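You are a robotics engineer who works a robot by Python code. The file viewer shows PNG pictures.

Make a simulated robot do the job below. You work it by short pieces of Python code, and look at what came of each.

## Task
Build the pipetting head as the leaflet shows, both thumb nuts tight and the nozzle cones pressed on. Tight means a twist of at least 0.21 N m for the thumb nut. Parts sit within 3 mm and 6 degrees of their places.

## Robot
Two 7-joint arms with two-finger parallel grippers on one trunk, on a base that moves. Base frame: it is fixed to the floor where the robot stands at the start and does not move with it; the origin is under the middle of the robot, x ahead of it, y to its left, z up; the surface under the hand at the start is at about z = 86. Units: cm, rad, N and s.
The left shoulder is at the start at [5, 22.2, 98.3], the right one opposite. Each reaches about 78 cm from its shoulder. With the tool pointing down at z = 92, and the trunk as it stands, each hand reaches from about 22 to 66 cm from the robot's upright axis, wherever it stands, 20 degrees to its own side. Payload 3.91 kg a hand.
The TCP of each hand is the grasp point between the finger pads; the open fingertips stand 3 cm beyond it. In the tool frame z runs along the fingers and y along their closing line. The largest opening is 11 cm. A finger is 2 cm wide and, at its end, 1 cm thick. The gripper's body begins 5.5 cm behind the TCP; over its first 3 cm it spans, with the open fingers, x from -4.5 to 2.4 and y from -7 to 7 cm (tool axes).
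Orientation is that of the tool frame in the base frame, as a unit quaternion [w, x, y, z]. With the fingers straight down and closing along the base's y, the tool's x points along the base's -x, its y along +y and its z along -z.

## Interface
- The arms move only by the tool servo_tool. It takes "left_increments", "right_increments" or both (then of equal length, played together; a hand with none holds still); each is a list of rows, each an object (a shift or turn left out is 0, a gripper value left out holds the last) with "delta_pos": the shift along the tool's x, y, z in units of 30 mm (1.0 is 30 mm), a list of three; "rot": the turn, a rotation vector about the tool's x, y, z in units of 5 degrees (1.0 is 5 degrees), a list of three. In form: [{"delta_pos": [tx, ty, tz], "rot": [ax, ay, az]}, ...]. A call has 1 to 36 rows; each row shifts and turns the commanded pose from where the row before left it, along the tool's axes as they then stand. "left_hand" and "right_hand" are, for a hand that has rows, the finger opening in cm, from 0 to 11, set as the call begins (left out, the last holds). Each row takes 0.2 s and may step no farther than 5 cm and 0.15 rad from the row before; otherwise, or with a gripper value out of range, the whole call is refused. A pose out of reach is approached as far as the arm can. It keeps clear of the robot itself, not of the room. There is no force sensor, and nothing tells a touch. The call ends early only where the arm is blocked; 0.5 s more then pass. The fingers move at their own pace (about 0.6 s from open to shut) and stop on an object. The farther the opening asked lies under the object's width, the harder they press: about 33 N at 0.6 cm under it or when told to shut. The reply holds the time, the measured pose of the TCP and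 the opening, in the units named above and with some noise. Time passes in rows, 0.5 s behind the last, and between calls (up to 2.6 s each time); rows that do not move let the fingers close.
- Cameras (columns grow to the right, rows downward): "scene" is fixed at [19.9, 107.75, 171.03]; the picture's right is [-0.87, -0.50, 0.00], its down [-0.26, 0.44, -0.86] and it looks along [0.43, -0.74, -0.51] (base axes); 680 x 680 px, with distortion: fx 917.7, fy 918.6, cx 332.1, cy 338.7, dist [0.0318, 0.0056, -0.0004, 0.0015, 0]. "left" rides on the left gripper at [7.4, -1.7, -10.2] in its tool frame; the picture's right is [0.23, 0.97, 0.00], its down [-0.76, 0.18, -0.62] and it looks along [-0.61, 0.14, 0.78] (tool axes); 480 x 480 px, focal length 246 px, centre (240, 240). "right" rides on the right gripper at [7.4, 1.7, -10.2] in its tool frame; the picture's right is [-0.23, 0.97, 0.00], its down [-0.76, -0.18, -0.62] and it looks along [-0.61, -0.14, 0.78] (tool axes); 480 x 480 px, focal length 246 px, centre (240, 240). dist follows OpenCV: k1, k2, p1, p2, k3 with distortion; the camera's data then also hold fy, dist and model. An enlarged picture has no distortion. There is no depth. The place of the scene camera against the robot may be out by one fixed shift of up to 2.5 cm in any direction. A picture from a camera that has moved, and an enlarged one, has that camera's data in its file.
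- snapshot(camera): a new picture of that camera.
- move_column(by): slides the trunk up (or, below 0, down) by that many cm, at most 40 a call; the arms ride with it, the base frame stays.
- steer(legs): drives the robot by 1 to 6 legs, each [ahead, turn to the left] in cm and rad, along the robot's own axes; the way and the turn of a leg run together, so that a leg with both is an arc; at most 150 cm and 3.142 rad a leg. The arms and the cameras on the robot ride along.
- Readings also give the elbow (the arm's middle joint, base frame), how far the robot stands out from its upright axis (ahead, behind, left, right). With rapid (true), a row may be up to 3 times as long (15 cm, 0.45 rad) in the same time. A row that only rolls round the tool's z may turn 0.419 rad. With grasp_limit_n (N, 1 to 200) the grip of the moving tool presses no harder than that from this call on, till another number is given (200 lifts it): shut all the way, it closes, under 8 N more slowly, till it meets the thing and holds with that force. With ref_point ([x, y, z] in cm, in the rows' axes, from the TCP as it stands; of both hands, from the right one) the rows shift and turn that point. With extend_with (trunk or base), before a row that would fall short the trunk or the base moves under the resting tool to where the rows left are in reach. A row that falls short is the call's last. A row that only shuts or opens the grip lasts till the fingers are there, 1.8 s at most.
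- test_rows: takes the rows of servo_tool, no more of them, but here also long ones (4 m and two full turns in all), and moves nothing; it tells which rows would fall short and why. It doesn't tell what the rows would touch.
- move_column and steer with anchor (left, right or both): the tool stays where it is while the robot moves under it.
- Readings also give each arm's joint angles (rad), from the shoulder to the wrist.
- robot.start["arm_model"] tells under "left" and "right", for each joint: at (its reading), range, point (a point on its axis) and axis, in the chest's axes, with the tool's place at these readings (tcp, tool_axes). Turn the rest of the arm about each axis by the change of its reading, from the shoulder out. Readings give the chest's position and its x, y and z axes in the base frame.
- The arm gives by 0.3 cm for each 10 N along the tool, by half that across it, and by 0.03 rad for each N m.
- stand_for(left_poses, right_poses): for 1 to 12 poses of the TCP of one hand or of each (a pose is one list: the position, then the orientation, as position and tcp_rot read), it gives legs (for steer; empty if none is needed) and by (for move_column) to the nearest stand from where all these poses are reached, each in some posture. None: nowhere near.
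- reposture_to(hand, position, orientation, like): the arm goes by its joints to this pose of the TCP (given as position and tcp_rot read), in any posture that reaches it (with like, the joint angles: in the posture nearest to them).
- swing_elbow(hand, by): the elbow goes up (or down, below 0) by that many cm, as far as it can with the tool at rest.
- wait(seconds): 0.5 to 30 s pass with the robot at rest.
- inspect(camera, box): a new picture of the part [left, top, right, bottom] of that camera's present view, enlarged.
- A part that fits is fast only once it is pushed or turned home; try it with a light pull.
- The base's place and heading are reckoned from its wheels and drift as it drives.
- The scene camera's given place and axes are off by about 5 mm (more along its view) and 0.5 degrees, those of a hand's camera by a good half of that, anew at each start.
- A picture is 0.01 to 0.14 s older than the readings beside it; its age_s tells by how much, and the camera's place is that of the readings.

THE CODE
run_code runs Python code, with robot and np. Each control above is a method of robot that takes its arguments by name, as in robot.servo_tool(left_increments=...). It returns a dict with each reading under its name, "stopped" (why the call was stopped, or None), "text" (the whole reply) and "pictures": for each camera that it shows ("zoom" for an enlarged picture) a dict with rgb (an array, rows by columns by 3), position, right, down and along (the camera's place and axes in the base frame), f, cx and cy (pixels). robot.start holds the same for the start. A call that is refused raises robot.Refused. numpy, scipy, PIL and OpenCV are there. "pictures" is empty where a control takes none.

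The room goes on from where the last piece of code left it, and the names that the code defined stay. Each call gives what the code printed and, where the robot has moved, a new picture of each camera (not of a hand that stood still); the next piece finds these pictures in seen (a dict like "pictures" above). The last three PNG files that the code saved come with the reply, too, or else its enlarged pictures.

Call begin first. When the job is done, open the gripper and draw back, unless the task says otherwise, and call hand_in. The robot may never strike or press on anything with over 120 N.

Request:
begin()

```text
The code runs in /workdir/runs/start0.
t: 0.0
left_position: [38.9, 18.76, 119.33]
left_tcp_rot: [0.0, 0.0, 1.0, -0.001]
left_grip_width: 11.0
left_joint angles: [2.777, 0.337, -2.293, 1.061, -0.548, 2.011, -2.609]
left_elbow: [16.33, 30.83, 124.44]
right_position: [47.64, -14.24, 111.82]
right_tcp_rot: [0.0, 0.0, 1.0, 0.0]
right_grip_width: 11.01
right_joint angles: [2.318, 0.293, -1.784, 0.916, -0.995, 2.011, -2.466]
right_elbow: [26.52, -28.88, 117.77]
trunk travel left (down, up): [-22.5, 25.7]
robot x, y, heading: [-0.02, 0.07, -0.002]
stands out: [52.5, 29.3, 38.0, 35.8]
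chest position: [0.13, -0.07, 98.33]
chest axes: [[1.0, 0.0, 0.0], [0.0, 1.0, 0.0], [0.0, 0.0, 1.0]]
at 0 s; pictures: scene, right, left
```

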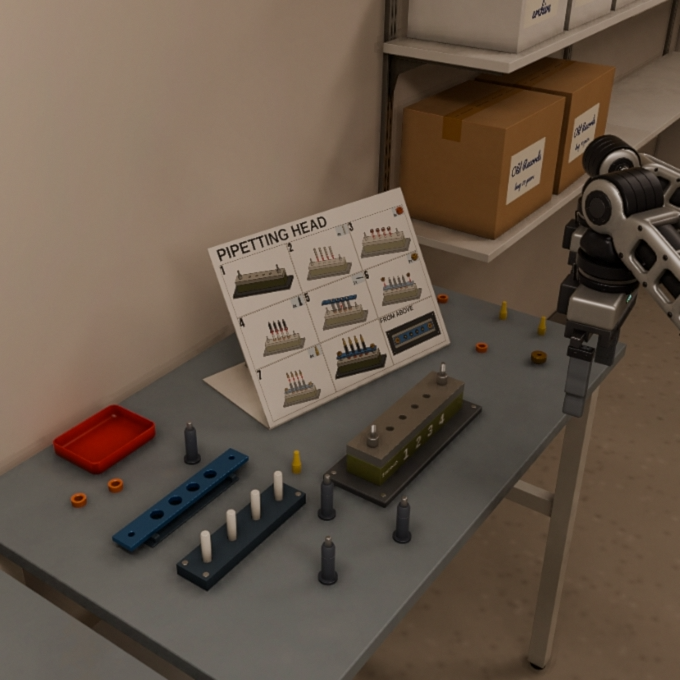

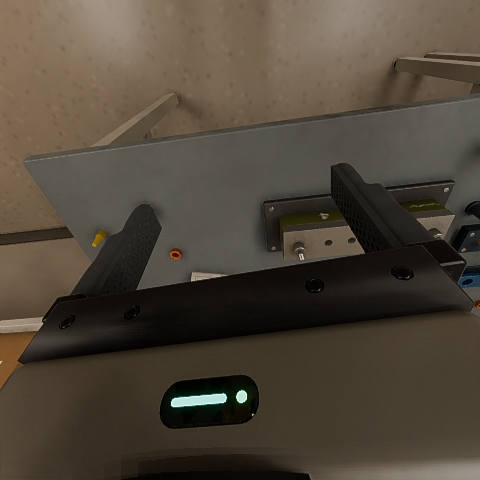

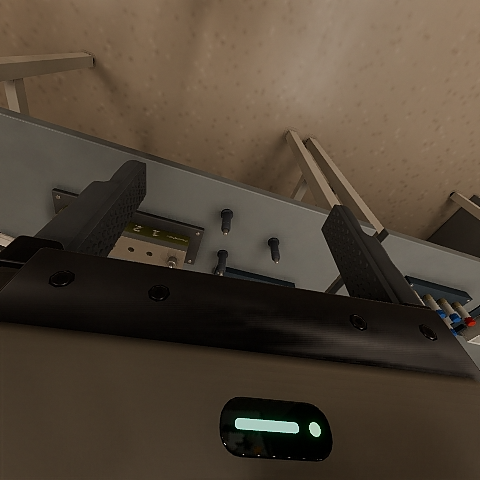

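```python
r=robot.inspect(camera="scene", box=[200,180,460,440])
print(r['text'])
print(robot.start.keys())
print(robot.start['arm_model'])
for k,v in robot.start['pictures'].items():
    print(k,{a:b for a,b in v.items() if a!='rgb'})
```

```text
2.62 times; it has an f, cx and cy of its own
dict_keys(['stopped', 'text', 't', 'left_position', 'left_tcp_rot', 'left_grip_width', 'left_joint angles', 'left_elbow', 'right_position', 'right_tcp_rot', 'right_grip_width', 'right_joint angles', 'right_elbow', 'trunk travel left (down, up)', 'robot x, y, heading', 'stands out', 'chest position', 'chest axes', 'pictures', 'arm_model'])
{'left': {'at': [2.77699, 0.33598, -2.29336, 1.06133, -0.54734, 2.00992, -2.60962], 'range': [[-1.15192, 2.96706], [-0.40143, 2.56563], [-2.56563, 2.56563], [0.03491, 2.51327], [-2.86234, 2.86234], [-2.00713, 2.00713], [-3.00197, 3.00197]], 'point': [[5.0, 15.78, 0.0], [5.0, 22.22, 0.0], [8.01, 25.17, 7.87], [16.43, 30.62, 26.24], [23.52, 27.67, 31.71], [38.81, 18.72, 40.05], [38.81, 18.71, 34.55]], 'axis': [[0.0, -1.0, 0.0], [-0.9342, 0.0, 0.3566], [-0.3367, -0.3298, -0.882], [0.623, 0.6243, -0.4712], [-0.7806, 0.4574, -0.426], [0.5058, 0.8627, -0.0005], [-0.0006, 0.0009, 1.0]], 'slides': [False, False, False, False, False, False, False], 'tcp': [38.82, 18.7, 21.05], 'tool_axes': [[-1.0, -0.0018, -0.0006], [-0.0018, 1.0, -0.0009], [0.0006, -0.0009, -1.0]]}, 'right': {'at': [2.3171, 0.29391, -1.78373, 0.91577, -0.99501, 2.00992, -2.46667], 'range': [[-1.15192, 2.96706], [-0.40143, 2.56563], [-2.56563, 2.56563], [0.03491, 2.51327], [-2.86234, 2.86234], [-2.00713, 2.00713], [-3.00197, 3.00197]], 'point': [[5.0, -15.78, 0.0], [5.0, -22.22, 0.0], [11.27, -24.81, 5.8], [26.61, -28.97, 19.41], [33.81, -25.36, 24.32], [47.65, -14.29, 32.65], [47.65, -14.29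, 27.15]], 'axis': [[0.0, -1.0, 0.0], [0.679, 0.0, -0.7341], [0.7027, -0.2896, 0.6499], [-0.6187, 0.2023, 0.7591], [0.7067, 0.5654, 0.4253], [-0.6248, 0.7808, 0.0], [0.0001, 0.0001, -1.0]], 'slides': [False, False, False, False, False, False, False], 'tcp': [47.66, -14.29, 13.65], 'tool_axes': [[-1.0, 0.0001, -0.0001], [0.0001, 1.0, 0.0001], [0.0001, 0.0001, -1.0]]}}
scene {'position': array([ 19.9 , 107.75, 171.03]), 'right': array([-0.8659, -0.5002,  0.    ]), 'down': array([-0.2569,  0.4448, -0.858 ]), 'along': array([ 0.4292, -0.743 , -0.5136]), 'f': 917.7, 'cx': 332.1, 'cy': 338.7, 'fy': 918.6, 'dist': array([ 0.0318,  0.0056, -0.0004,  0.0015,  0.    ]), 'model': 'radial', 'age_s': 0.134}
right {'position': array([ 40.33, -12.56, 122.23]), 'right': array([0.2287, 0.9735, 0.0018]), 'down': array([ 0.7612, -0.18  ,  0.623 ]), 'along': array([ 0.6068, -0.1411, -0.7822]), 'f': 245.7, 'cx': 240.0, 'cy': 240.0, 'age_s': 0.122}
left {'position': array([ 31.49,  16.89, 129.67]), 'right': array([-0.2282,  0.9736, -0.0016]), 'down': array([0.7619, 0.1796, 0.6223]), 'along': array([ 0.6061,  0.1408, -0.7828]), 'f': 245.7, 'cx': 240.0, 'cy': 240.0, 'age_s': 0.117}
at 0 s; pictures: 002_zoom.png
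```

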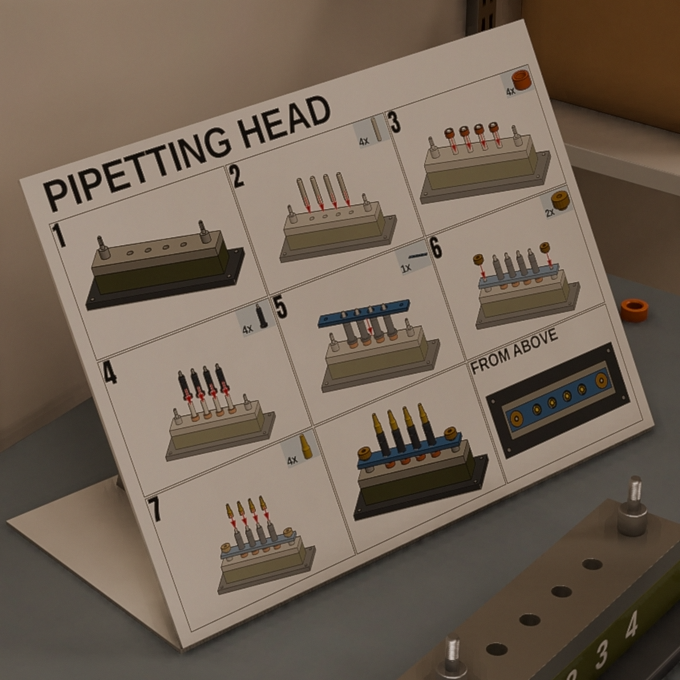

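```python
from PIL import Image
def zs(cam, box, name):
    r=robot.inspect(camera=cam, box=box)
    p=r['pictures']['zoom']
    Image.fromarray(p['rgb']).save(name)
    return p
zs('scene',[215,225,330,340],'a.png');zs('scene',[315,195,430,310],'b.png');zs('scene',[245,300,360,415],'c.png')
```

```text
at 0 s; pictures: a.png, b.png, c.png
```

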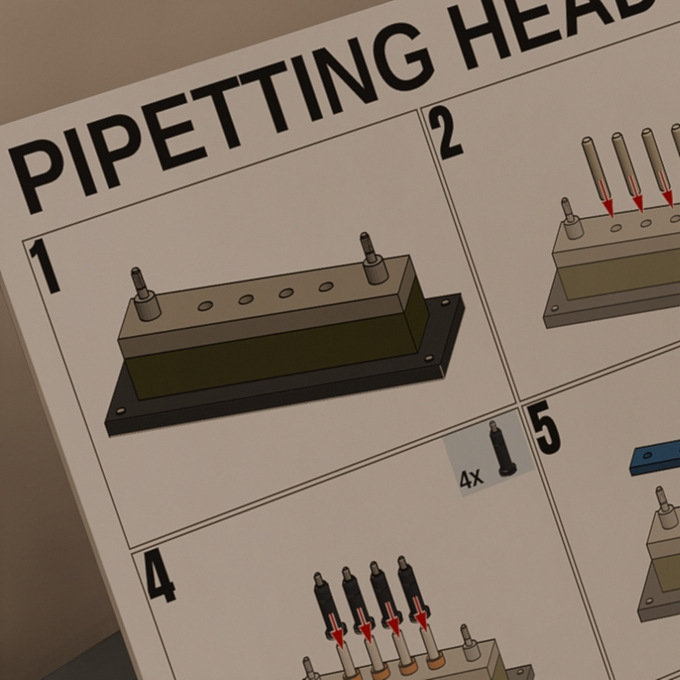

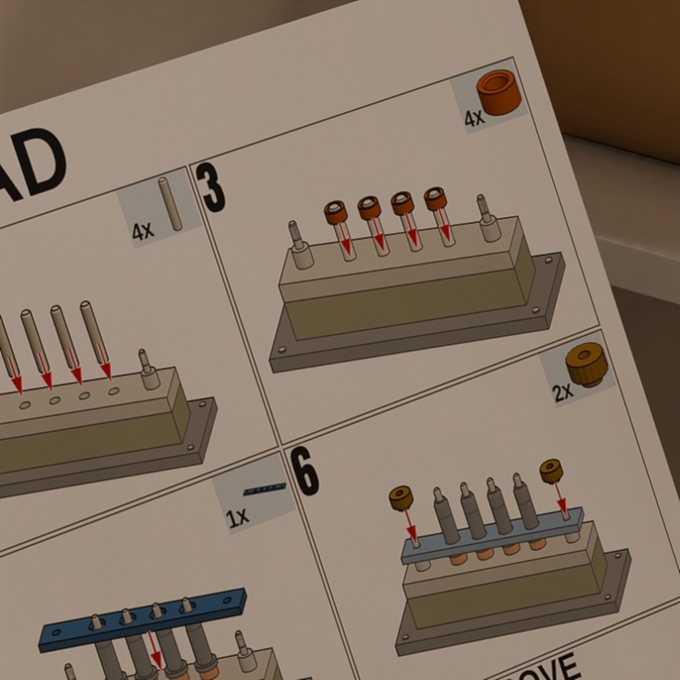

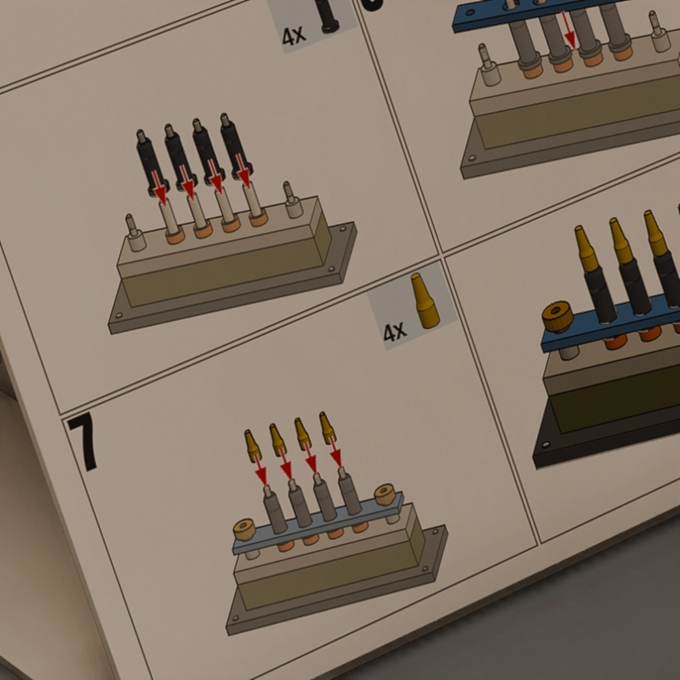

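```python
zs('scene',[325,275,440,390],'a.png');zs('scene',[40,390,320,670],'b.png');zs('scene',[300,260,620,580],'c.png')
```

```text
at 0 s; pictures: a.png, b.png, c.png
```

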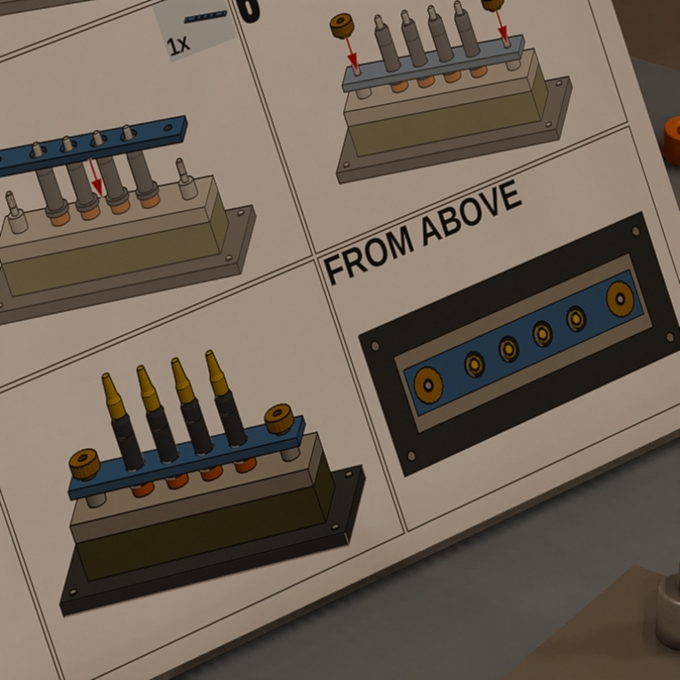

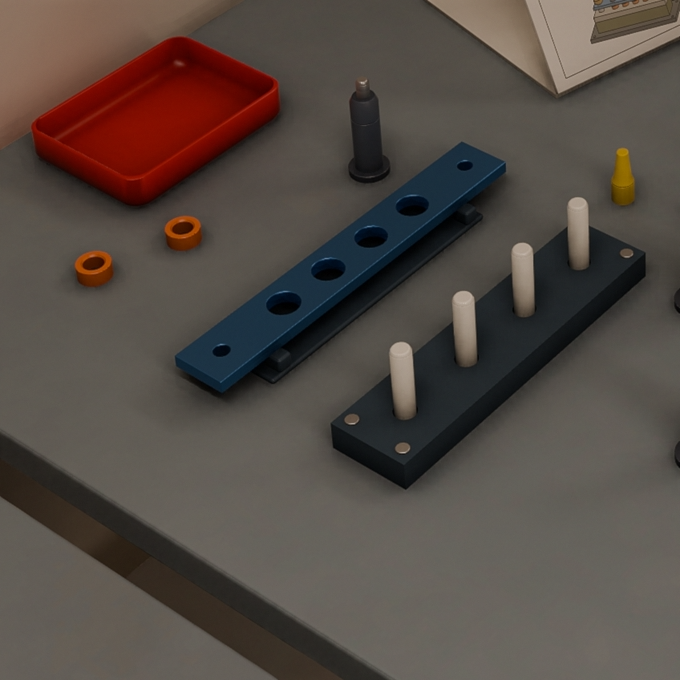

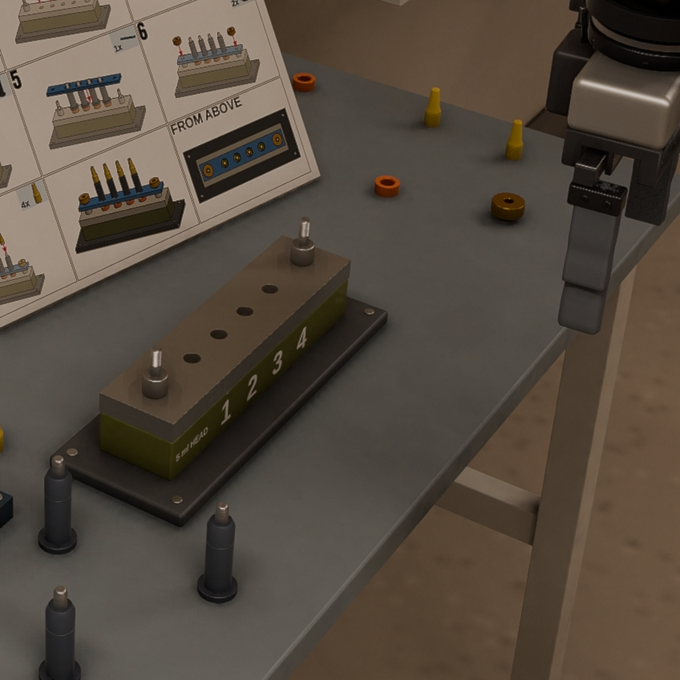

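```python
import cv2
from scipy.spatial.transform import Rotation as Rot
def ray(p,u,v):
    if 'dist' in p and p.get('dist') is not None:
        K=np.array([[p['f'],0,p['cx']],[0,p.get('fy',p['f']),p['cy']],[0,0,1]])
        x,y=cv2.undistortPoints(np.array([[[u,v]]],float),K,np.array(p['dist'],float))[0,0]
    else:
        x=(u-p['cx'])/p['f']; y=(v-p['cy'])/p.get('fy',p['f'])
    d=np.array(p['right'])*x+np.array(p['down'])*y+np.array(p['along'])
    return np.array(p['position'],float), d/np.linalg.norm(d)
def onz(p,u,v,z):
    o,d=ray(p,u,v); return o+d*(z-o[2])/d[2]
def proj(p,X):
    X=np.atleast_2d(np.array(X,float))-np.array(p['position'])
    x=X@np.array(p['right']);y=X@np.array(p['down']);z=X@np.array(p['along'])
    x=x/z;y=y/z
    if 'dist' in p and p.get('dist') is not None:
        k1,k2,p1,p2,k3=p['dist'];r2=x*x+y*y
        f=1+k1*r2+k2*r2*r2+k3*r2**3
        x,y=x*f+2*p1*x*y+p2*(r2+2*x*x), y*f+p1*(r2+2*y*y)+2*p2*x*y
    o=np.stack([p['cx']+p['f']*x,p['cy']+p.get('fy',p['f'])*y],-1)
    return o[0] if len(o)==1 else o
def tri(obs):
    A=np.zeros((3,3));b=np.zeros(3);rs=[]
    for p,u,v in obs:
        o,d=ray(p,u,v);M=np.eye(3)-np.outer(d,d);A+=M;b+=M@o;rs.append((o,M))
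    X=np.linalg.solve(A,b)
    return X,[float(np.linalg.norm(M@(X-o))) for o,M in rs]
np.set_printoptions(precision=3,suppress=True)
S=robot.start['pictures']['scene']
pts={'ring1':(79,501),'ring2':(116,487),'ring3':(481,349),'ring4':(442,300),'nut':(538,360),'cone1':(297,471),'cone2':(504,318),'cone3':(542,333),
'bar1':(192,460),'bar2':(327,514),'bar3':(402,537),'bar4':(328,578),'tabcornerR':(626,345),'tabedge':(350,672),'tabL':(0,545),'leafL':(271,428),'leafR':(450,342),'leafback':(204,381),'baseA':(386,505),'baseB':(482,411),'baseC':(325,478),'tray':(104,445)}
for k,(u,v) in pts.items(): print(k,onz(S,u,v,86))
print('studs',onz(S,373,428,96),onz(S,443,365,96))
print('pist',onz(S,207,561,88),onz(S,279,499,88))
print('plate',onz(S,131,534,88.5),onz(S,231,458,88.5))
print('leaflet top', proj(S,[75,10,105]))
```

```text
ring1 [99.484 40.363 86.   ]
ring2 [97.044 35.533 86.   ]
ring3 [ 66.386 -25.356  86.   ]
ring4 [ 79.81 -38.55  86.  ]
nut [ 56.477 -26.878  86.   ]
cone1 [76.667 19.69  86.   ]
cone2 [ 66.878 -37.864  86.   ]
cone3 [ 58.921 -36.086  86.   ]
bar1 [91.449 25.279 86.   ]
bar2 [68.251 25.457 86.   ]
bar3 [57.4   24.349 86.   ]
bar4 [62.184 35.606 86.   ]
tabcornerR [ 44.685 -39.46   86.   ]
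tabedge [52.902 46.654 86.   ]
tabL [102.33   51.917  86.   ]
leafL [85.686 12.827 86.   ]
leafR [ 72.093 -24.825  86.   ]
leafback [102.644   7.41   86.   ]
baseA [62.112 19.78  86.   ]
baseB [59.093 -7.8   86.   ]
baseC [72.345 19.013 86.   ]
tray [105.171  29.013  86.   ]
studs [65.859 17.    96.   ] [64.141 -2.485 96.   ]
pist [75.769 42.393 88.   ] [74.297 28.067 88.   ]
plate [86.829 43.783 88.5  ] [84.768 24.537 88.5  ]
leaflet top [340.443 331.78 ]
at 0 s; pictures: none, as the robot has not moved
```

```python
def q2R(q): return Rot.from_quat([q[1],q[2],q[3],q[0]]).as_matrix()
def R2q(R):
    q=Rot.from_matrix(R).as_quat(); return [float(q[3]),float(q[0]),float(q[1]),float(q[2])]
R0=np.diag([-1.,1,-1])
def Rz(a): return Rot.from_euler('z',a,degrees=True).as_matrix()
def Ry(a): return Rot.from_euler('y',a,degrees=True).as_matrix()
def Rx(a): return Rot.from_euler('x',a,degrees=True).as_matrix()
def Rd(yaw=0,tilt=0,roll=0):
    # tilt>0: fingers point away from the camera side
    return Rz(yaw)@Ry(-tilt)@Rx(roll)@R0
def pose(p,R): return [float(x) for x in p]+R2q(R)
for nm,h,p,yaw in [('ring1','left',[99.5,40.4,89],0),('ring1','left',[99.5,40.4,89],90),('bar1','left',[91.4,25.3,92],0),('blk','left',[65,17,100],-90),('blk','left',[65,-2,108],90),('blk','right',[65,17,108],90),('blk','right',[65,-2,100],-90),('ring4','right',[80,-38.5,89],0)]:
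    r=robot.stand_for(**{h+'_poses':[pose(p,Rd(yaw))]})
    print(nm,h,yaw,r['text'])
r=robot.snapshot(camera='left');print(r.keys(),r['text'])
import inspect as I
print([m for m in dir(robot) if not m.startswith('_')])
```

```text
ring1 left 0 legs: [[0.0, 0.541], [43.73, 0.0], [0.0, -1.065]]
by: 0.0
ring1 left 90 legs: [[0.0, 0.541], [43.73, 0.0], [0.0, -1.065]]
by: 0.0
bar1 left 0 legs: [[37.5, 0.0], [0.0, -0.262]]
by: 0.0
blk left -90 legs: [[15.0, 0.0]]
by: 10.0
blk left 90 legs: [[0.0, -0.321], [23.72, 0.0], [0.0, 0.321]]
by: 10.0
blk right 90 legs: [[0.0, 0.785], [31.82, 0.0], [0.0, -0.785]]
by: 10.0
blk right -90 legs: [[0.0, 0.321], [23.72, 0.0], [0.0, -0.321]]
by: 0.0
ring4 right 0 legs: [[0.0, -0.244], [30.92, 0.0], [0.0, 0.244]]
by: 0.0
dict_keys(['stopped', 'text', 'taken', 'pictures']) taken
['Refused', 'start']
at 0 s; pictures: scene
```

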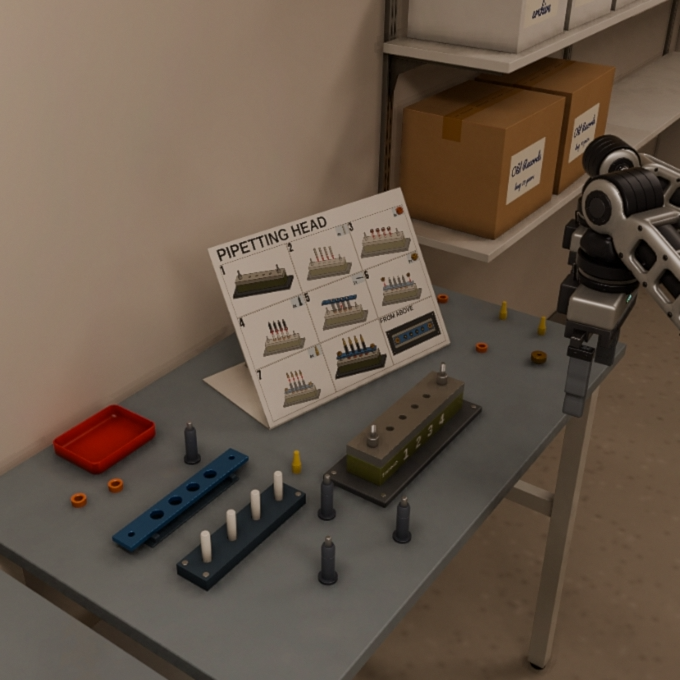

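```python
ST={}
CMD={}
def upd(r):
    for k,v in r.items():
        if k not in('pictures','text'): ST[k]=v
    if r.get('stopped'): print('STOPPED:',r['stopped'])
    return r
def meas(h): return np.array(ST[h+'_position'],float), q2R(ST[h+'_tcp_rot'])
upd(robot.start)
def sync(h=None):
    for hh in ([h] if h else ['left','right']): CMD[hh]=meas(hh)
sync()
def rows_to(p0,R0_,p1,R1,step=3.0,rstep=0.12,n=None):
    p1=np.array(p1,float)
    rv=Rot.from_matrix(R0_.T@R1).as_rotvec()
    if n is None: n=max(1,int(np.ceil(np.linalg.norm(p1-p0)/step-1e-9)),int(np.ceil(np.linalg.norm(rv)/rstep-1e-9)))
    rows=[];R=R0_.copy()
    for i in range(n):
        d=R.T@(p1-p0)/n
        rows.append({'delta_pos':[float(x) for x in d/3.0],'rot':[float(x) for x in np.degrees(rv/n)/5]})
        R=R@Rot.from_rotvec(rv/n).as_matrix()
    return rows
ZERO={'delta_pos':[0,0,0],'rot':[0,0,0]}
def show(h):
    p,R=meas(h);pc,Rc=CMD[h]
    print(h,'t',ST['t'],'p',p,'err',p-pc,'roterr(deg)',np.degrees(Rot.from_matrix(R@Rc.T).as_rotvec()).round(2),'w',ST[h+'_grip_width'],'q',np.round(ST[h+'_joint angles'],2))
LAST={}
def path(h,wps,w=None,step=3.0,rstep=0.12,hold=0,quiet=False,**kw):
    p,R=CMD[h];rows=[]
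    for wp in wps:
        p1=np.array(wp[0],float) if wp[0] is not None else p
        R1=wp[1] if len(wp)>1 and wp[1] is not None else R
        st=wp[2] if len(wp)>2 else step
        rows+=rows_to(p,R,p1,R1,st,rstep);p,R=p1,R1
    rows+=[ZERO]*hold
    for i in range(0,len(rows),36):
        a={h+'_increments':rows[i:i+36]}
        if w is not None and i==0: a[h+'_hand']=float(w)
        r=upd(robot.servo_tool(**a,**kw))
        LAST.update(r['pictures'])
        if r.get('stopped'):
            print(r['text']); sync(h); return r
    CMD[h]=(p,R)
    if not quiet: show(h)
    return r
def goto(h,p=None,R=None,**kw): return path(h,[(p,R)],**kw)
def rel(h,d,**kw): return path(h,[(CMD[h][0]+np.array(d,float),None)],**kw)
def column(by,**kw):
    r=upd(robot.move_column(by=by,**kw)); print(r['text']); sync(); return r
r=column(15)
r=goto('left',[42,18.8,128],Rd(0,25))
print(r['text'],r['pictures'].keys())
r=goto('right',[44,-18,128],Rd(0,25))
print(r['left_tcp_rot'],r['right_tcp_rot'],r['right_position'])
```

```text
t: 2.4
left_position: [38.83, 18.72, 134.28]
left_tcp_rot: [0.0, 0.0, 1.0, -0.001]
left_grip_width: 11.0
left_joint angles: [2.777, 0.337, -2.295, 1.061, -0.546, 2.011, -2.611]
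left_elbow: [16.26, 30.57, 139.21]
right_position: [47.67, -14.19, 126.92]
right_tcp_rot: [0.0, 0.0, 1.0, 0.0]
right_grip_width: 11.01
right_joint angles: [2.318, 0.293, -1.785, 0.915, -0.993, 2.011, -2.468]
right_elbow: [26.62, -28.74, 132.64]
trunk travel left (down, up): [-37.5, 10.7]
robot x, y, heading: [-0.02, 0.07, -0.002]
stands out: [52.5, 29.3, 38.0, 35.8]
chest position: [-0.05, -0.04, 113.1]
chest axes: [[1.0, 0.0, -0.0001], [0.0, 1.0, 0.0], [0.0001, 0.0, 1.0]]
left t 3.6 p [ 41.8   18.67 128.17] err [-0.2  -0.13  0.17] roterr(deg) [0.17 0.04 0.27] w 11.0 q [ 2.76  0.64 -2.07  1.62 -1.    1.56 -2.32]
t: 3.6
left_position: [41.8, 18.67, 128.17]
left_tcp_rot: [0.216, -0.002, 0.976, 0.002]
left_grip_width: 11.0
left_joint angles: [2.759, 0.642, -2.07, 1.621, -0.995, 1.559, -2.316]
left_elbow: [15.08, 38.85, 136.33]
right_position: [47.7, -14.29, 126.97]
right_tcp_rot: [0.0, 0.0, 1.0, 0.0]
right_grip_width: 11.01
right_joint angles: [2.318, 0.295, -1.785, 0.92, -0.993, 2.007, -2.466]
right_elbow: [26.53, -29.19, 132.74]
left joints allow a turn about the tool's z of: [0.698, -5.411]
trunk travel left (down, up): [-37.5, 10.7]
robot x, y, heading: [-0.02, 0.07, -0.002]
stands out: [52.4, 29.3, 45.9, 35.9]
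chest position: [-0.06, 0.06, 113.44]
chest axes: [[1.0, 0.0, 0.0001], [0.0, 1.0, 0.0002], [-0.0001, -0.0002, 1.0]] dict_keys([])
right t 4.9 p [ 43.94 -17.75 127.96] err [-0.06  0.25 -0.04] roterr(deg) [-0.09 -0.18 -0.14] w 11.01 q [ 2.54  0.65 -1.82  1.56 -1.16  1.66 -2.26]
[0.214, -0.002, 0.977, 0.002] [0.218, 0.001, 0.976, -0.001] [43.94, -17.75, 127.96]
at 5 s; pictures: scene, right, left
```

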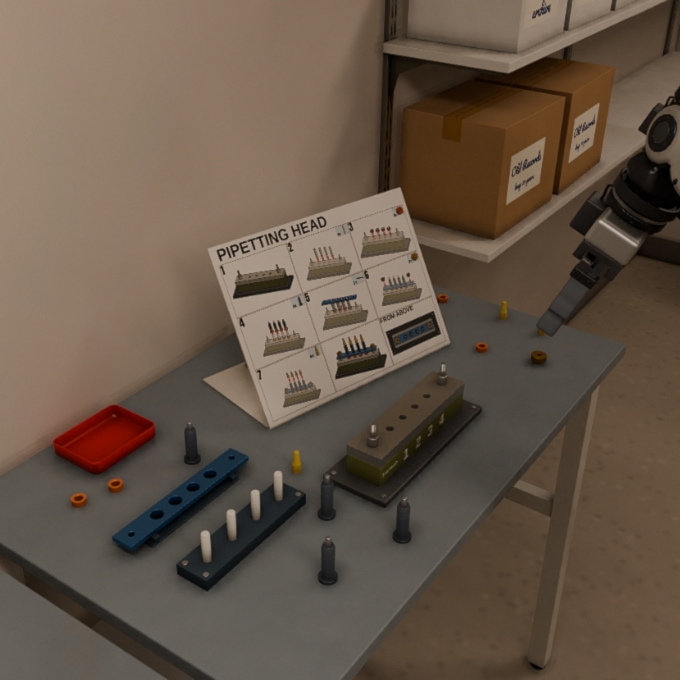

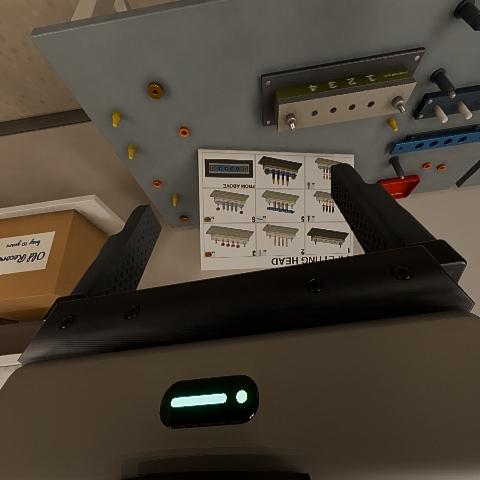

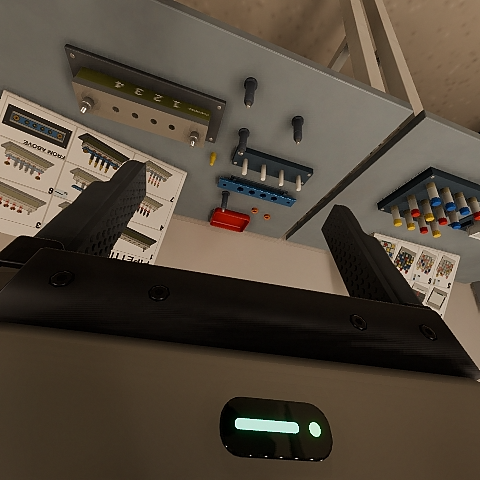

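```python
P1=dict(seen)
Z1=zs('right',[90,60,260,230],'a.png');Z2=zs('right',[190,130,360,300],'b.png');Z3=zs('left',[180,70,340,230],'c.png')
print({a:b for a,b in Z1.items() if a!='rgb'}, Z1['rgb'].shape)
R_=P1['right']
for k,(u,v) in {'nut1':(155,89),'cone3':(116,116),'cone2':(132,149),'ring3':(184,131),'ring4':(157,183),'cone4':(175,198),'nut2':(184,218),'corner':(31,31),'leafR':(197,149),'leafL':(354,155),'ring1':(442,166),'ring2':(427,165),'baseB':(261,75),'baseA':(424,48)}.items(): print(k,onz(R_,u,v,86.3))
L_=P1['left']
for k,(u,v) in {'ring1':(267,217),'ring2':(254,211),'bar3':(251,84),'bar4':(298,121),'bar2':(244,133),'baseB':(65,45),'baseA':(227,101),'corner':(423,112)}.items(): print(k,onz(L_,u,v,86.3))
```

```text
{'position': array([ 33.05, -16.22, 134.11]), 'right': array([0.207, 0.974, 0.094]), 'down': array([ 0.426, -0.176,  0.888]), 'along': array([ 0.881, -0.143, -0.451]), 'f': 693.8, 'cx': 423.5, 'cy': 508.2, 'age_s': 0.108} (480, 480, 3)
nut1 [ 58.507 -33.495  86.3  ]
cone3 [ 61.436 -43.789  86.3  ]
cone2 [ 69.882 -45.684  86.3  ]
ring3 [ 68.657 -32.061  86.3  ]
ring4 [ 82.513 -46.163  86.3  ]
cone4 [ 90.461 -44.462  86.3  ]
nut2 [101.995 -46.488  86.3  ]
corner [ 45.807 -46.766  86.3  ]
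leafR [ 74.317 -31.135  86.3  ]
leafL [88.58   8.518 86.3  ]
ring1 [101.89   36.789  86.3  ]
ring2 [99.844 31.707 86.3  ]
baseB [ 61.25  -13.534  86.3  ]
baseA [64.348 15.999 86.3  ]
ring1 [102.109  37.82   86.3  ]
ring2 [100.068  32.462  86.3  ]
bar3 [58.844 20.682 86.3  ]
bar4 [63.698 32.449 86.3  ]
bar2 [70.029 21.904 86.3  ]
baseB [ 61.095 -13.249  86.3  ]
baseA [63.46 16.77 86.3 ]
corner [55.025 55.037 86.3  ]
at 5 s; pictures: a.png, b.png, c.png
```

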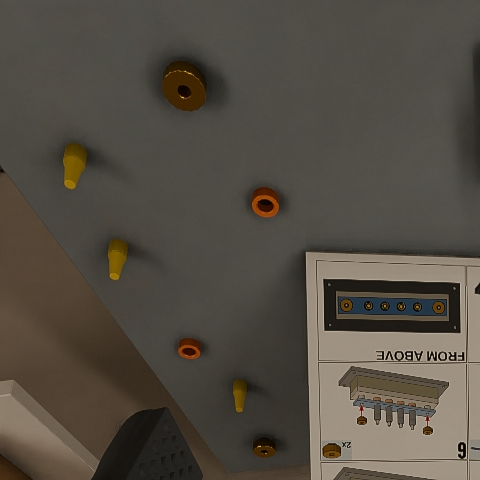

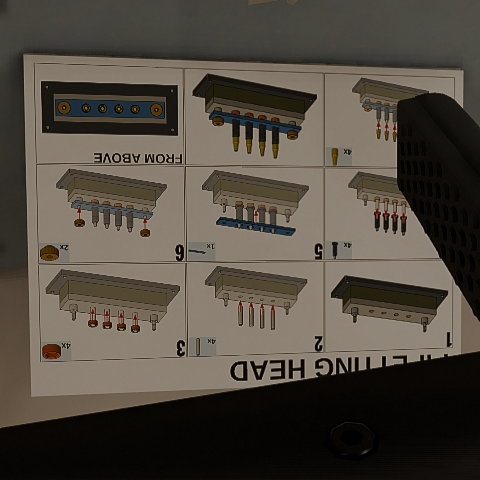

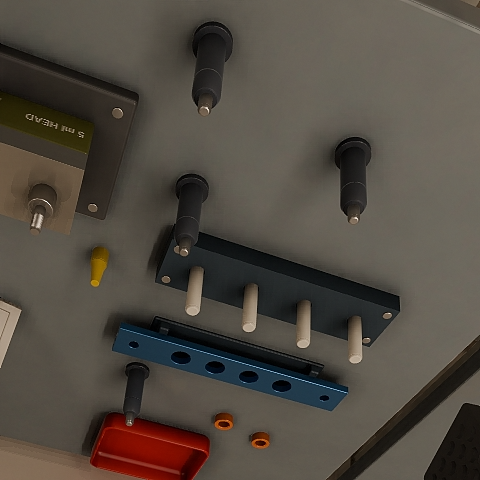

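```python
r=path('left',[([42,15,122],Rd(60,0)),([42,10,122],Rd(120,5)),([42,10,122],Rd(180,15))])
print(r['text'])
```

```text
left t 10.9 p [ 41.95  10.01 122.17] err [-0.05  0.01  0.17] roterr(deg) [0.16 0.4  0.33] w 11.0 q [ 2.51  0.19 -2.27  1.14 -0.42  1.87  0.69]
t: 10.9
left_position: [41.95, 10.01, 122.17]
left_tcp_rot: [-0.001, 0.991, 0.003, -0.134]
left_grip_width: 11.0
left_joint angles: [2.506, 0.19, -2.274, 1.14, -0.419, 1.868, 0.686]
left_elbow: [23.7, 26.43, 136.38]
right_position: [43.96, -17.73, 127.95]
right_tcp_rot: [0.216, 0.0, 0.976, -0.001]
right_grip_width: 11.01
right_joint angles: [2.541, 0.644, -1.819, 1.552, -1.154, 1.665, -2.267]
right_elbow: [19.51, -38.31, 133.91]
left joints allow a turn about the tool's z of: [3.84, -2.443]
trunk travel left (down, up): [-37.5, 10.7]
robot x, y, heading: [-0.02, 0.07, -0.002]
stands out: [54.7, 29.3, 33.8, 45.4]
chest position: [-0.01, -0.06, 113.33]
chest axes: [[1.0, 0.0, -0.0002], [0.0, 1.0, -0.0001], [0.0002, 0.0001, 1.0]]
at 11 s; pictures: scene, left
```

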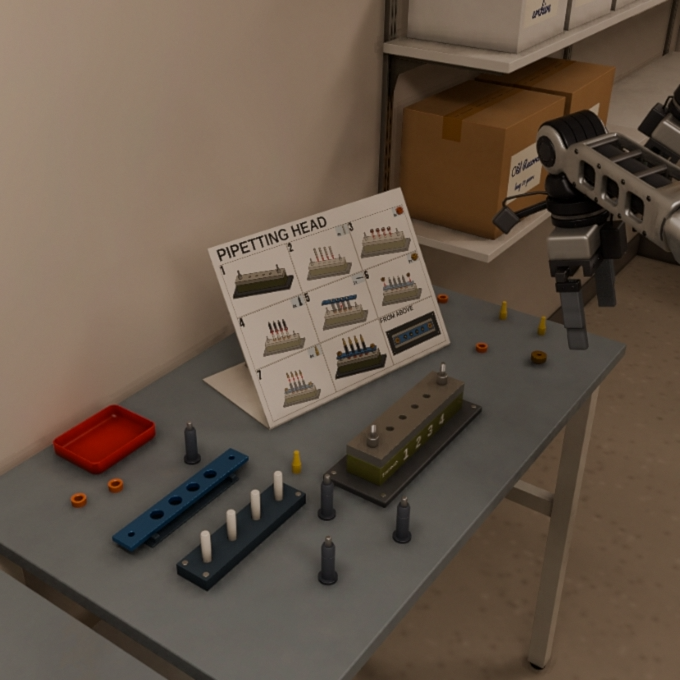

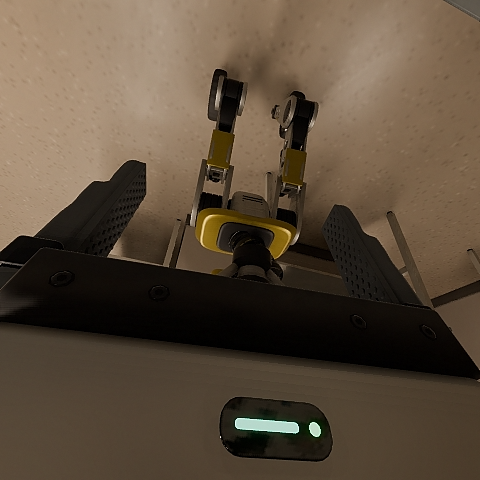

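```python
A1=zs('left',[150,50,380,280],'a.png')
r=goto('left',[44,-4,110],Rd(180,30))
A2=zs('left',[100,30,380,310],'b.png')
```

```text
left t 12.9 p [ 43.91  -4.19 109.93] err [-0.09 -0.19 -0.07] roterr(deg) [-0.03  0.13 -0.11] w 11.0 q [ 2.04 -0.22 -2.17  0.66 -0.38  1.94  0.8 ]
at 13 s; pictures: scene, left, a.png, b.png
```

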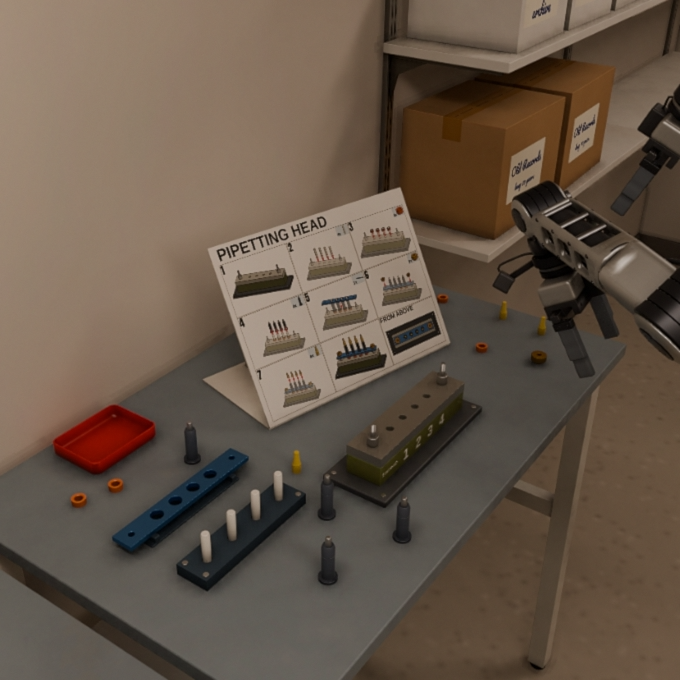

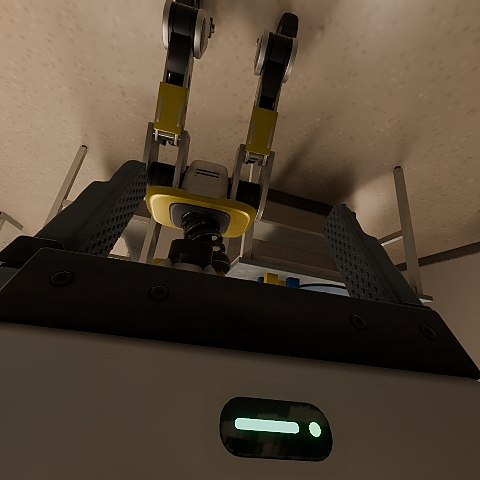

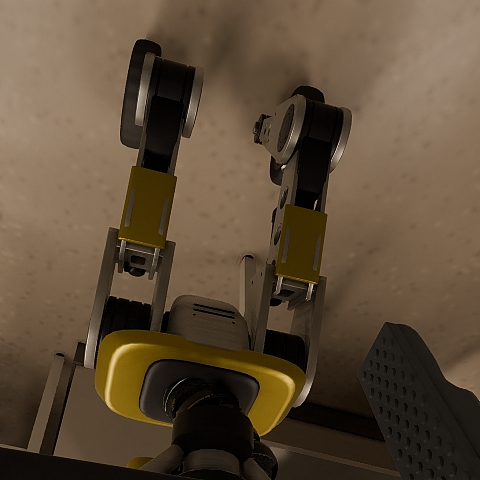

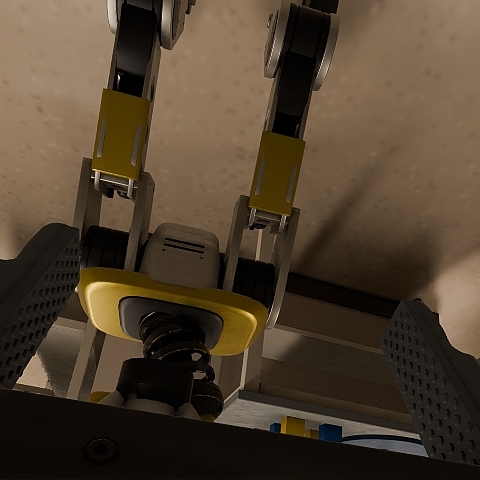

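```python
for nm,a,b in [('vent',(214,306),(186,243)),('shinR top corner',(131,165),(103,89)),('shinL',(327,212),(305,141)),('plate corner',(105,345),(88,283)),('plate corner2',(302,378),(265,306)),('knee',(140,256),(115,186))]:
    print(nm,tri([(A1,*a),(A2,*b)]))
r=goto('left',[40,0,118],Rd(180,55))
A3=zs('left',[100,30,380,310],'b.png')
```

```text
vent (array([ 2.174, -0.143, 76.256]), [0.22973481499584952, 0.22973481499584628])
shinR top corner (array([ 9.946, 15.173, 59.08 ]), [0.15542760966094787, 0.15542760966094377])
shinL (array([ 10.92 , -14.935,  60.147]), [0.13228307629541194, 0.13228307629540456])
plate corner (array([-3.594, 13.645, 82.74 ]), [0.5848155606284303, 0.5848155606284353])
plate corner2 (array([ -1.834, -14.354,  82.329]), [0.34422072222833106, 0.3442207222283241])
knee (array([ 2.822, 11.591, 69.608]), [0.03523476372780603, 0.035234763727815734])
left t 13.5 p [ 43.47  -3.53 111.48] err [ 3.47 -3.53 -6.52] roterr(deg) [  0.1  -21.28  -0.05] w 11.0 q [ 2.08 -0.25 -2.31  0.62 -0.22  2.01  0.75]
at 13 s; pictures: scene, left, b.png
```

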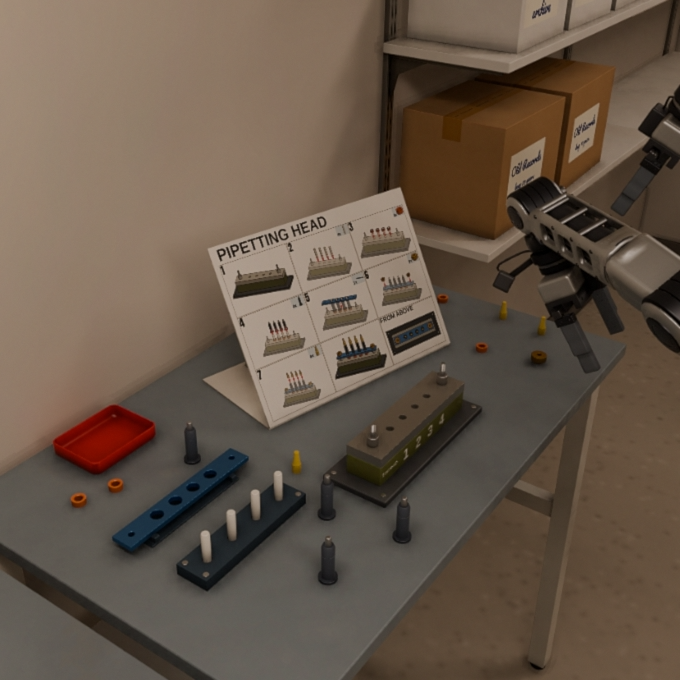

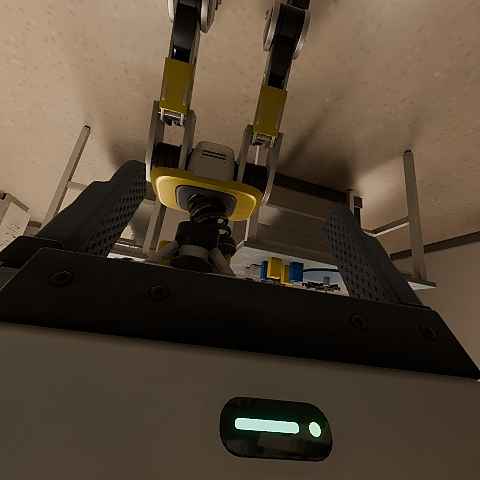

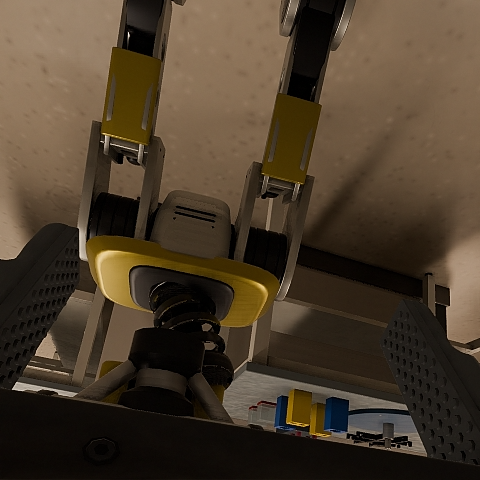

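```python
def path(h,wps,w=None,step=3.0,rstep=0.12,hold=0,quiet=False,**kw):
    p,R=CMD[h];rows=[]
    for wp in wps:
        p1=np.array(wp[0],float) if wp[0] is not None else p
        R1=wp[1] if len(wp)>1 and wp[1] is not None else R
        st=wp[2] if len(wp)>2 else step
        rows+=rows_to(p,R,p1,R1,st,rstep);p,R=p1,R1
    rows+=[ZERO]*hold
    for i in range(0,len(rows),36):
        a={h+'_increments':rows[i:i+36]}
        if w is not None and i==0: a[h+'_hand']=float(w)
        r=upd(robot.servo_tool(**a,**kw))
        extra={k:v for k,v in r.items() if k not in KNOWN and 'joints allow' not in k}
        if extra: print('EXTRA',extra)
        if r.get('stopped') or 'short' in r['text']:
            print(r['text']); sync(h); raise RuntimeError('move did not complete')
    CMD[h]=(p,R)
    if not quiet: show(h)
    if np.linalg.norm(meas(h)[0]-p)>0.8:
        print(r['text']); sync(h); raise RuntimeError('large error')
    return r
KNOWN=set(robot.start.keys())
print(r['text'])
sync('left')
r=path('left',[([42,12,120],Rd(170,10)),([42,20,122],Rd(85,0))])
```

```text
t: 13.5
left_position: [43.47, -3.53, 111.48]
left_tcp_rot: [-0.001, 0.957, 0.0, -0.29]
left_grip_width: 11.0
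left_joint angles: [2.075, -0.25, -2.313, 0.623, -0.215, 2.009, 0.749]
left_elbow: [30.66, 13.24, 126.03]
left hand out of reach, approached as far as the arm can: row 1 (row 1: joint 6 at its end (1 is at the shoulder); short by 0.9 cm and 0.035 rad)
right_position: [43.94, -17.77, 127.94]
right_tcp_rot: [0.216, 0.0, 0.976, -0.001]
right_grip_width: 11.01
right_joint angles: [2.541, 0.644, -1.819, 1.55, -1.154, 1.665, -2.267]
right_elbow: [19.46, -38.49, 133.64]
left joints allow a turn about the tool's z of: [3.665, -2.269]
trunk travel left (down, up): [-37.5, 10.7]
robot x, y, heading: [-0.02, 0.07, -0.002]
stands out: [59.8, 29.3, 29.3, 45.4]
chest position: [0.06, 0.0, 113.33]
chest axes: [[1.0, -0.0001, 0.0001], [0.0001, 1.0, 0.0002], [-0.0001, -0.0002, 1.0]]
left t 17.8 p [ 41.95  20.31 121.87] err [-0.05  0.31 -0.13] roterr(deg) [-0.15  0.33  0.22] w 11.0 q [ 2.47  0.64 -1.97  1.47 -0.89  1.83 -0.88]
at 18 s; pictures: scene, left
```

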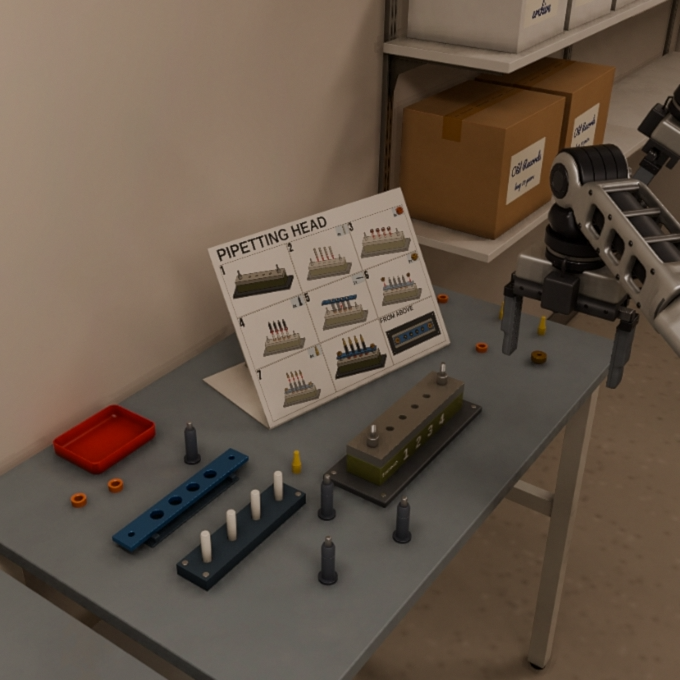

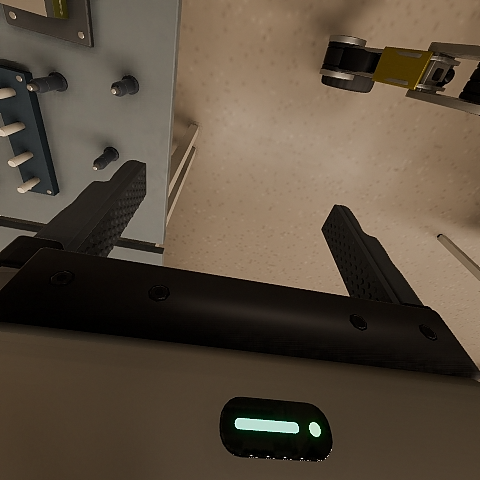

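```python
def drive(legs,**kw):
    r=upd(robot.steer(legs=legs,**kw)); print(r['text']); sync(); return r
r=drive([[0,0.15],[26,0],[0,-0.235]])
Ps=[];Qs=[]
for i in range(8):
    r=upd(robot.wait(seconds=0.5));Ps.append(r['left_position']+r['right_position']+r['robot x, y, heading']);Qs.append(r['left_tcp_rot']+r['left_joint angles'])
print(np.array(Ps));print(np.array(Qs))
for i in range(4):
    p=robot.inspect(camera='left',box=[200,200,280,280])['pictures']['zoom'];print(p['position'],p['along'],p['right'].round(5).tolist(),p['f'],p['cx'],p['cy'])
```

```text
t: 21.4
left_position: [69.12, 19.73, 121.75]
left_tcp_rot: [-0.002, -0.639, 0.769, 0.001]
left_grip_width: 11.0
left_joint angles: [2.466, 0.637, -1.965, 1.47, -0.892, 1.826, -0.878]
left_elbow: [50.25, 40.11, 132.28]
right_position: [67.24, -18.26, 127.97]
right_tcp_rot: [0.216, 0.049, 0.975, -0.011]
right_grip_width: 11.01
right_joint angles: [2.539, 0.642, -1.817, 1.546, -1.154, 1.669, -2.269]
right_elbow: [41.11, -36.22, 133.64]
trunk travel left (down, up): [-37.5, 10.8]
robot x, y, heading: [24.77, 3.62, -0.099]
stands out: [49.0, 29.3, 45.6, 45.4]
chest position: [25.3, 3.93, 113.3]
chest axes: [[0.9951, -0.0991, -0.0001], [0.0991, 0.9951, 0.0003], [0.0001, -0.0003, 1.0]]
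[[ 69.12   19.75  121.75   67.22  -18.24  127.97   24.77    3.62   -0.099]
 [ 69.12   19.75  121.75   67.22  -18.24  127.97   24.77    3.62   -0.099]
 [ 69.12   19.74  121.75   67.22  -18.24  127.97   24.77    3.62   -0.099]
 [ 69.12   19.74  121.75   67.22  -18.24  127.97   24.77    3.62   -0.099]
 [ 69.12   19.74  121.75   67.22  -18.24  127.97   24.77    3.62   -0.099]
 [ 69.12   19.74  121.75   67.22  -18.24  127.97   24.77    3.62   -0.099]
 [ 69.12   19.74  121.75   67.22  -18.24  127.97   24.77    3.62   -0.099]
 [ 69.12   19.74  121.75   67.22  -18.24  127.97   24.77    3.62   -0.099]]
[[-0.002 -0.638  0.77   0.001  2.466  0.637 -1.965  1.47  -0.892  1.826
  -0.878]
 [-0.002 -0.639  0.769  0.001  2.466  0.637 -1.965  1.47  -0.892  1.826
  -0.878]
 [-0.002 -0.638  0.77   0.001  2.466  0.637 -1.965  1.47  -0.892  1.826
  -0.878]
 [-0.002 -0.638  0.77   0.001  2.466  0.637 -1.965  1.47  -0.892  1.826
  -0.878]
 [-0.002 -0.638  0.77   0.001  2.466  0.637 -1.965  1.47  -0.892  1.826
  -0.878]
 [-0.002 -0.638  0.77   0.001  2.466  0.637 -1.965  1.47  -0.892  1.826
  -0.878]
 [-0.002 -0.638  0.77   0.001  2.466  0.637 -1.965  1.47  -0.892  1.826
  -0.878]
 [-0.002 -0.638  0.77   0.001  2.466  0.637 -1.965  1.47  -0.892  1.826
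  -0.878]]
[ 69.53  12.24 132.12] [-0.031  0.622 -0.783] [-0.999, -0.044, 0.0045] 1474.3 240.0 240.0
[ 69.53  12.24 132.12] [-0.031  0.622 -0.783] [-0.999, -0.044, 0.0045] 1474.3 240.0 240.0
[ 69.53  12.24 132.12] [-0.031  0.622 -0.783] [-0.999, -0.044, 0.0045] 1474.3 240.0 240.0
[ 69.53  12.24 132.12] [-0.031  0.622 -0.783] [-0.999, -0.044, 0.0045] 1474.3 240.0 240.0
at 25 s; pictures: scene, right, left, 047_zoom.png, 048_zoom.png, 049_zoom.png
```

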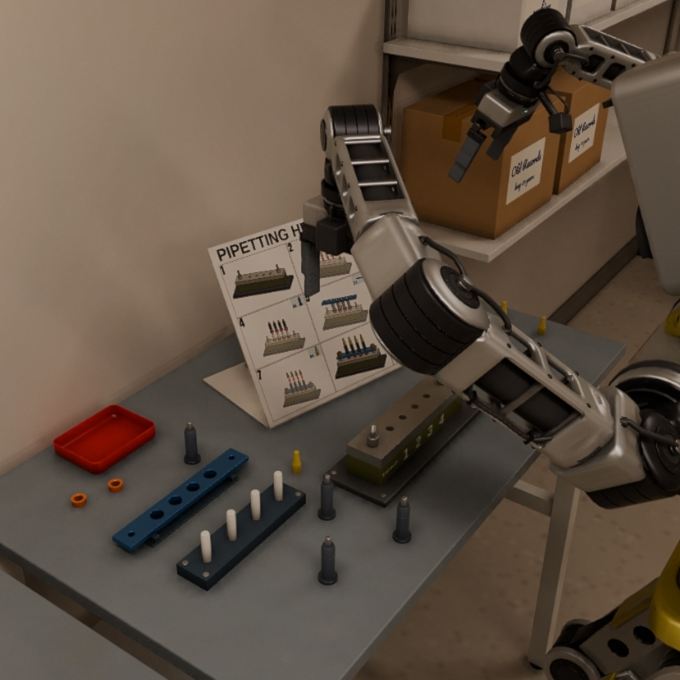

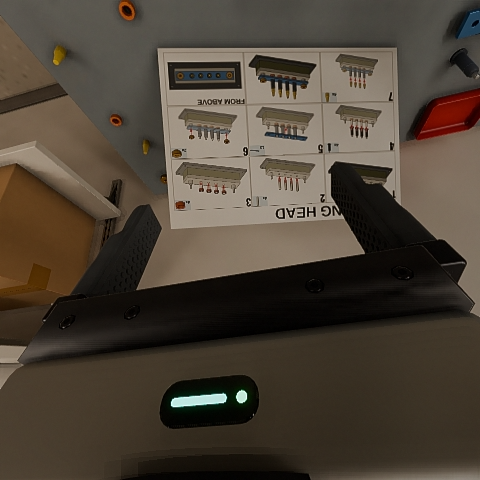

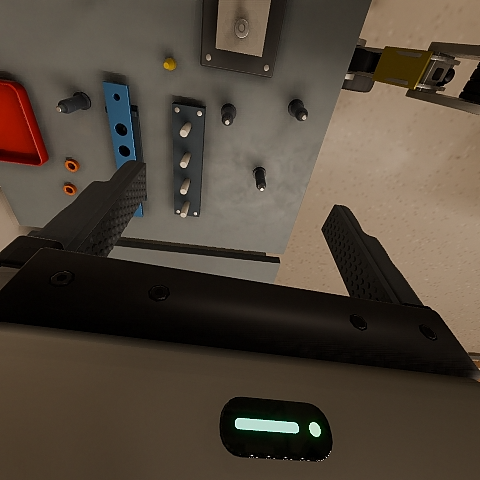

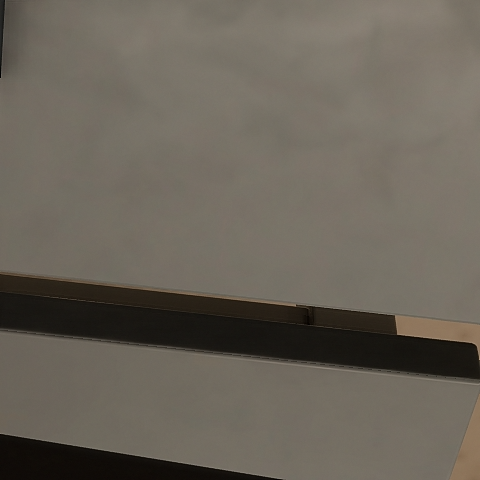

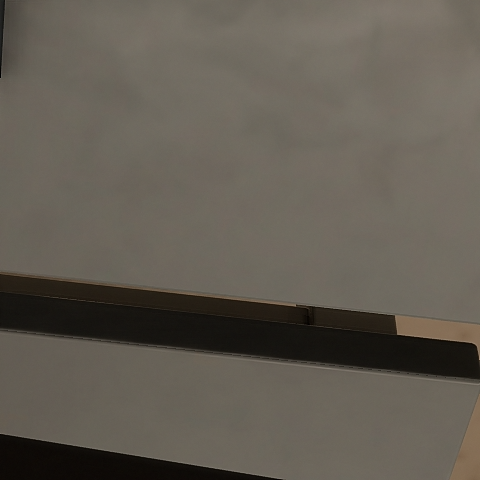

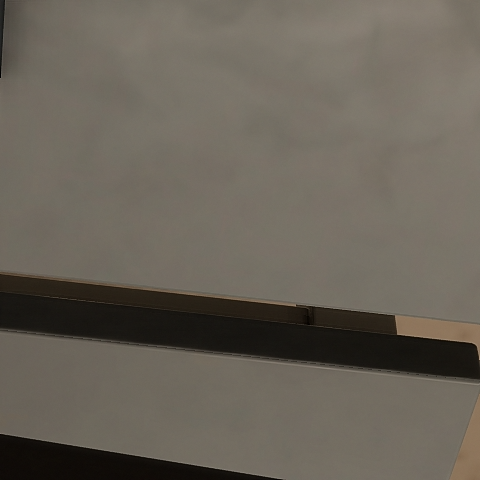

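```python
YT=-5.2
goto('right',[58,-36,118],Rd(YT,0))
goto('left',[67,8,105],Rd(90+YT,0))
B1=zs('left',[120,20,360,260],'a.png')
```

```text
right t 27.5 p [ 57.96 -35.9  117.7 ] err [-0.04  0.1  -0.3 ] roterr(deg) [0.23 0.1  0.04] w 11.01 q [ 2.5   1.15 -1.95  1.69 -1.13  2.01 -2.58]
left t 29.4 p [ 67.42   8.18 104.92] err [ 0.42  0.18 -0.08] roterr(deg) [ 0.17  0.15 -0.31] w 11.0 q [ 2.23  0.43 -2.04  1.76 -1.    1.34 -0.45]
at 29 s; pictures: scene, right, left, a.png
```

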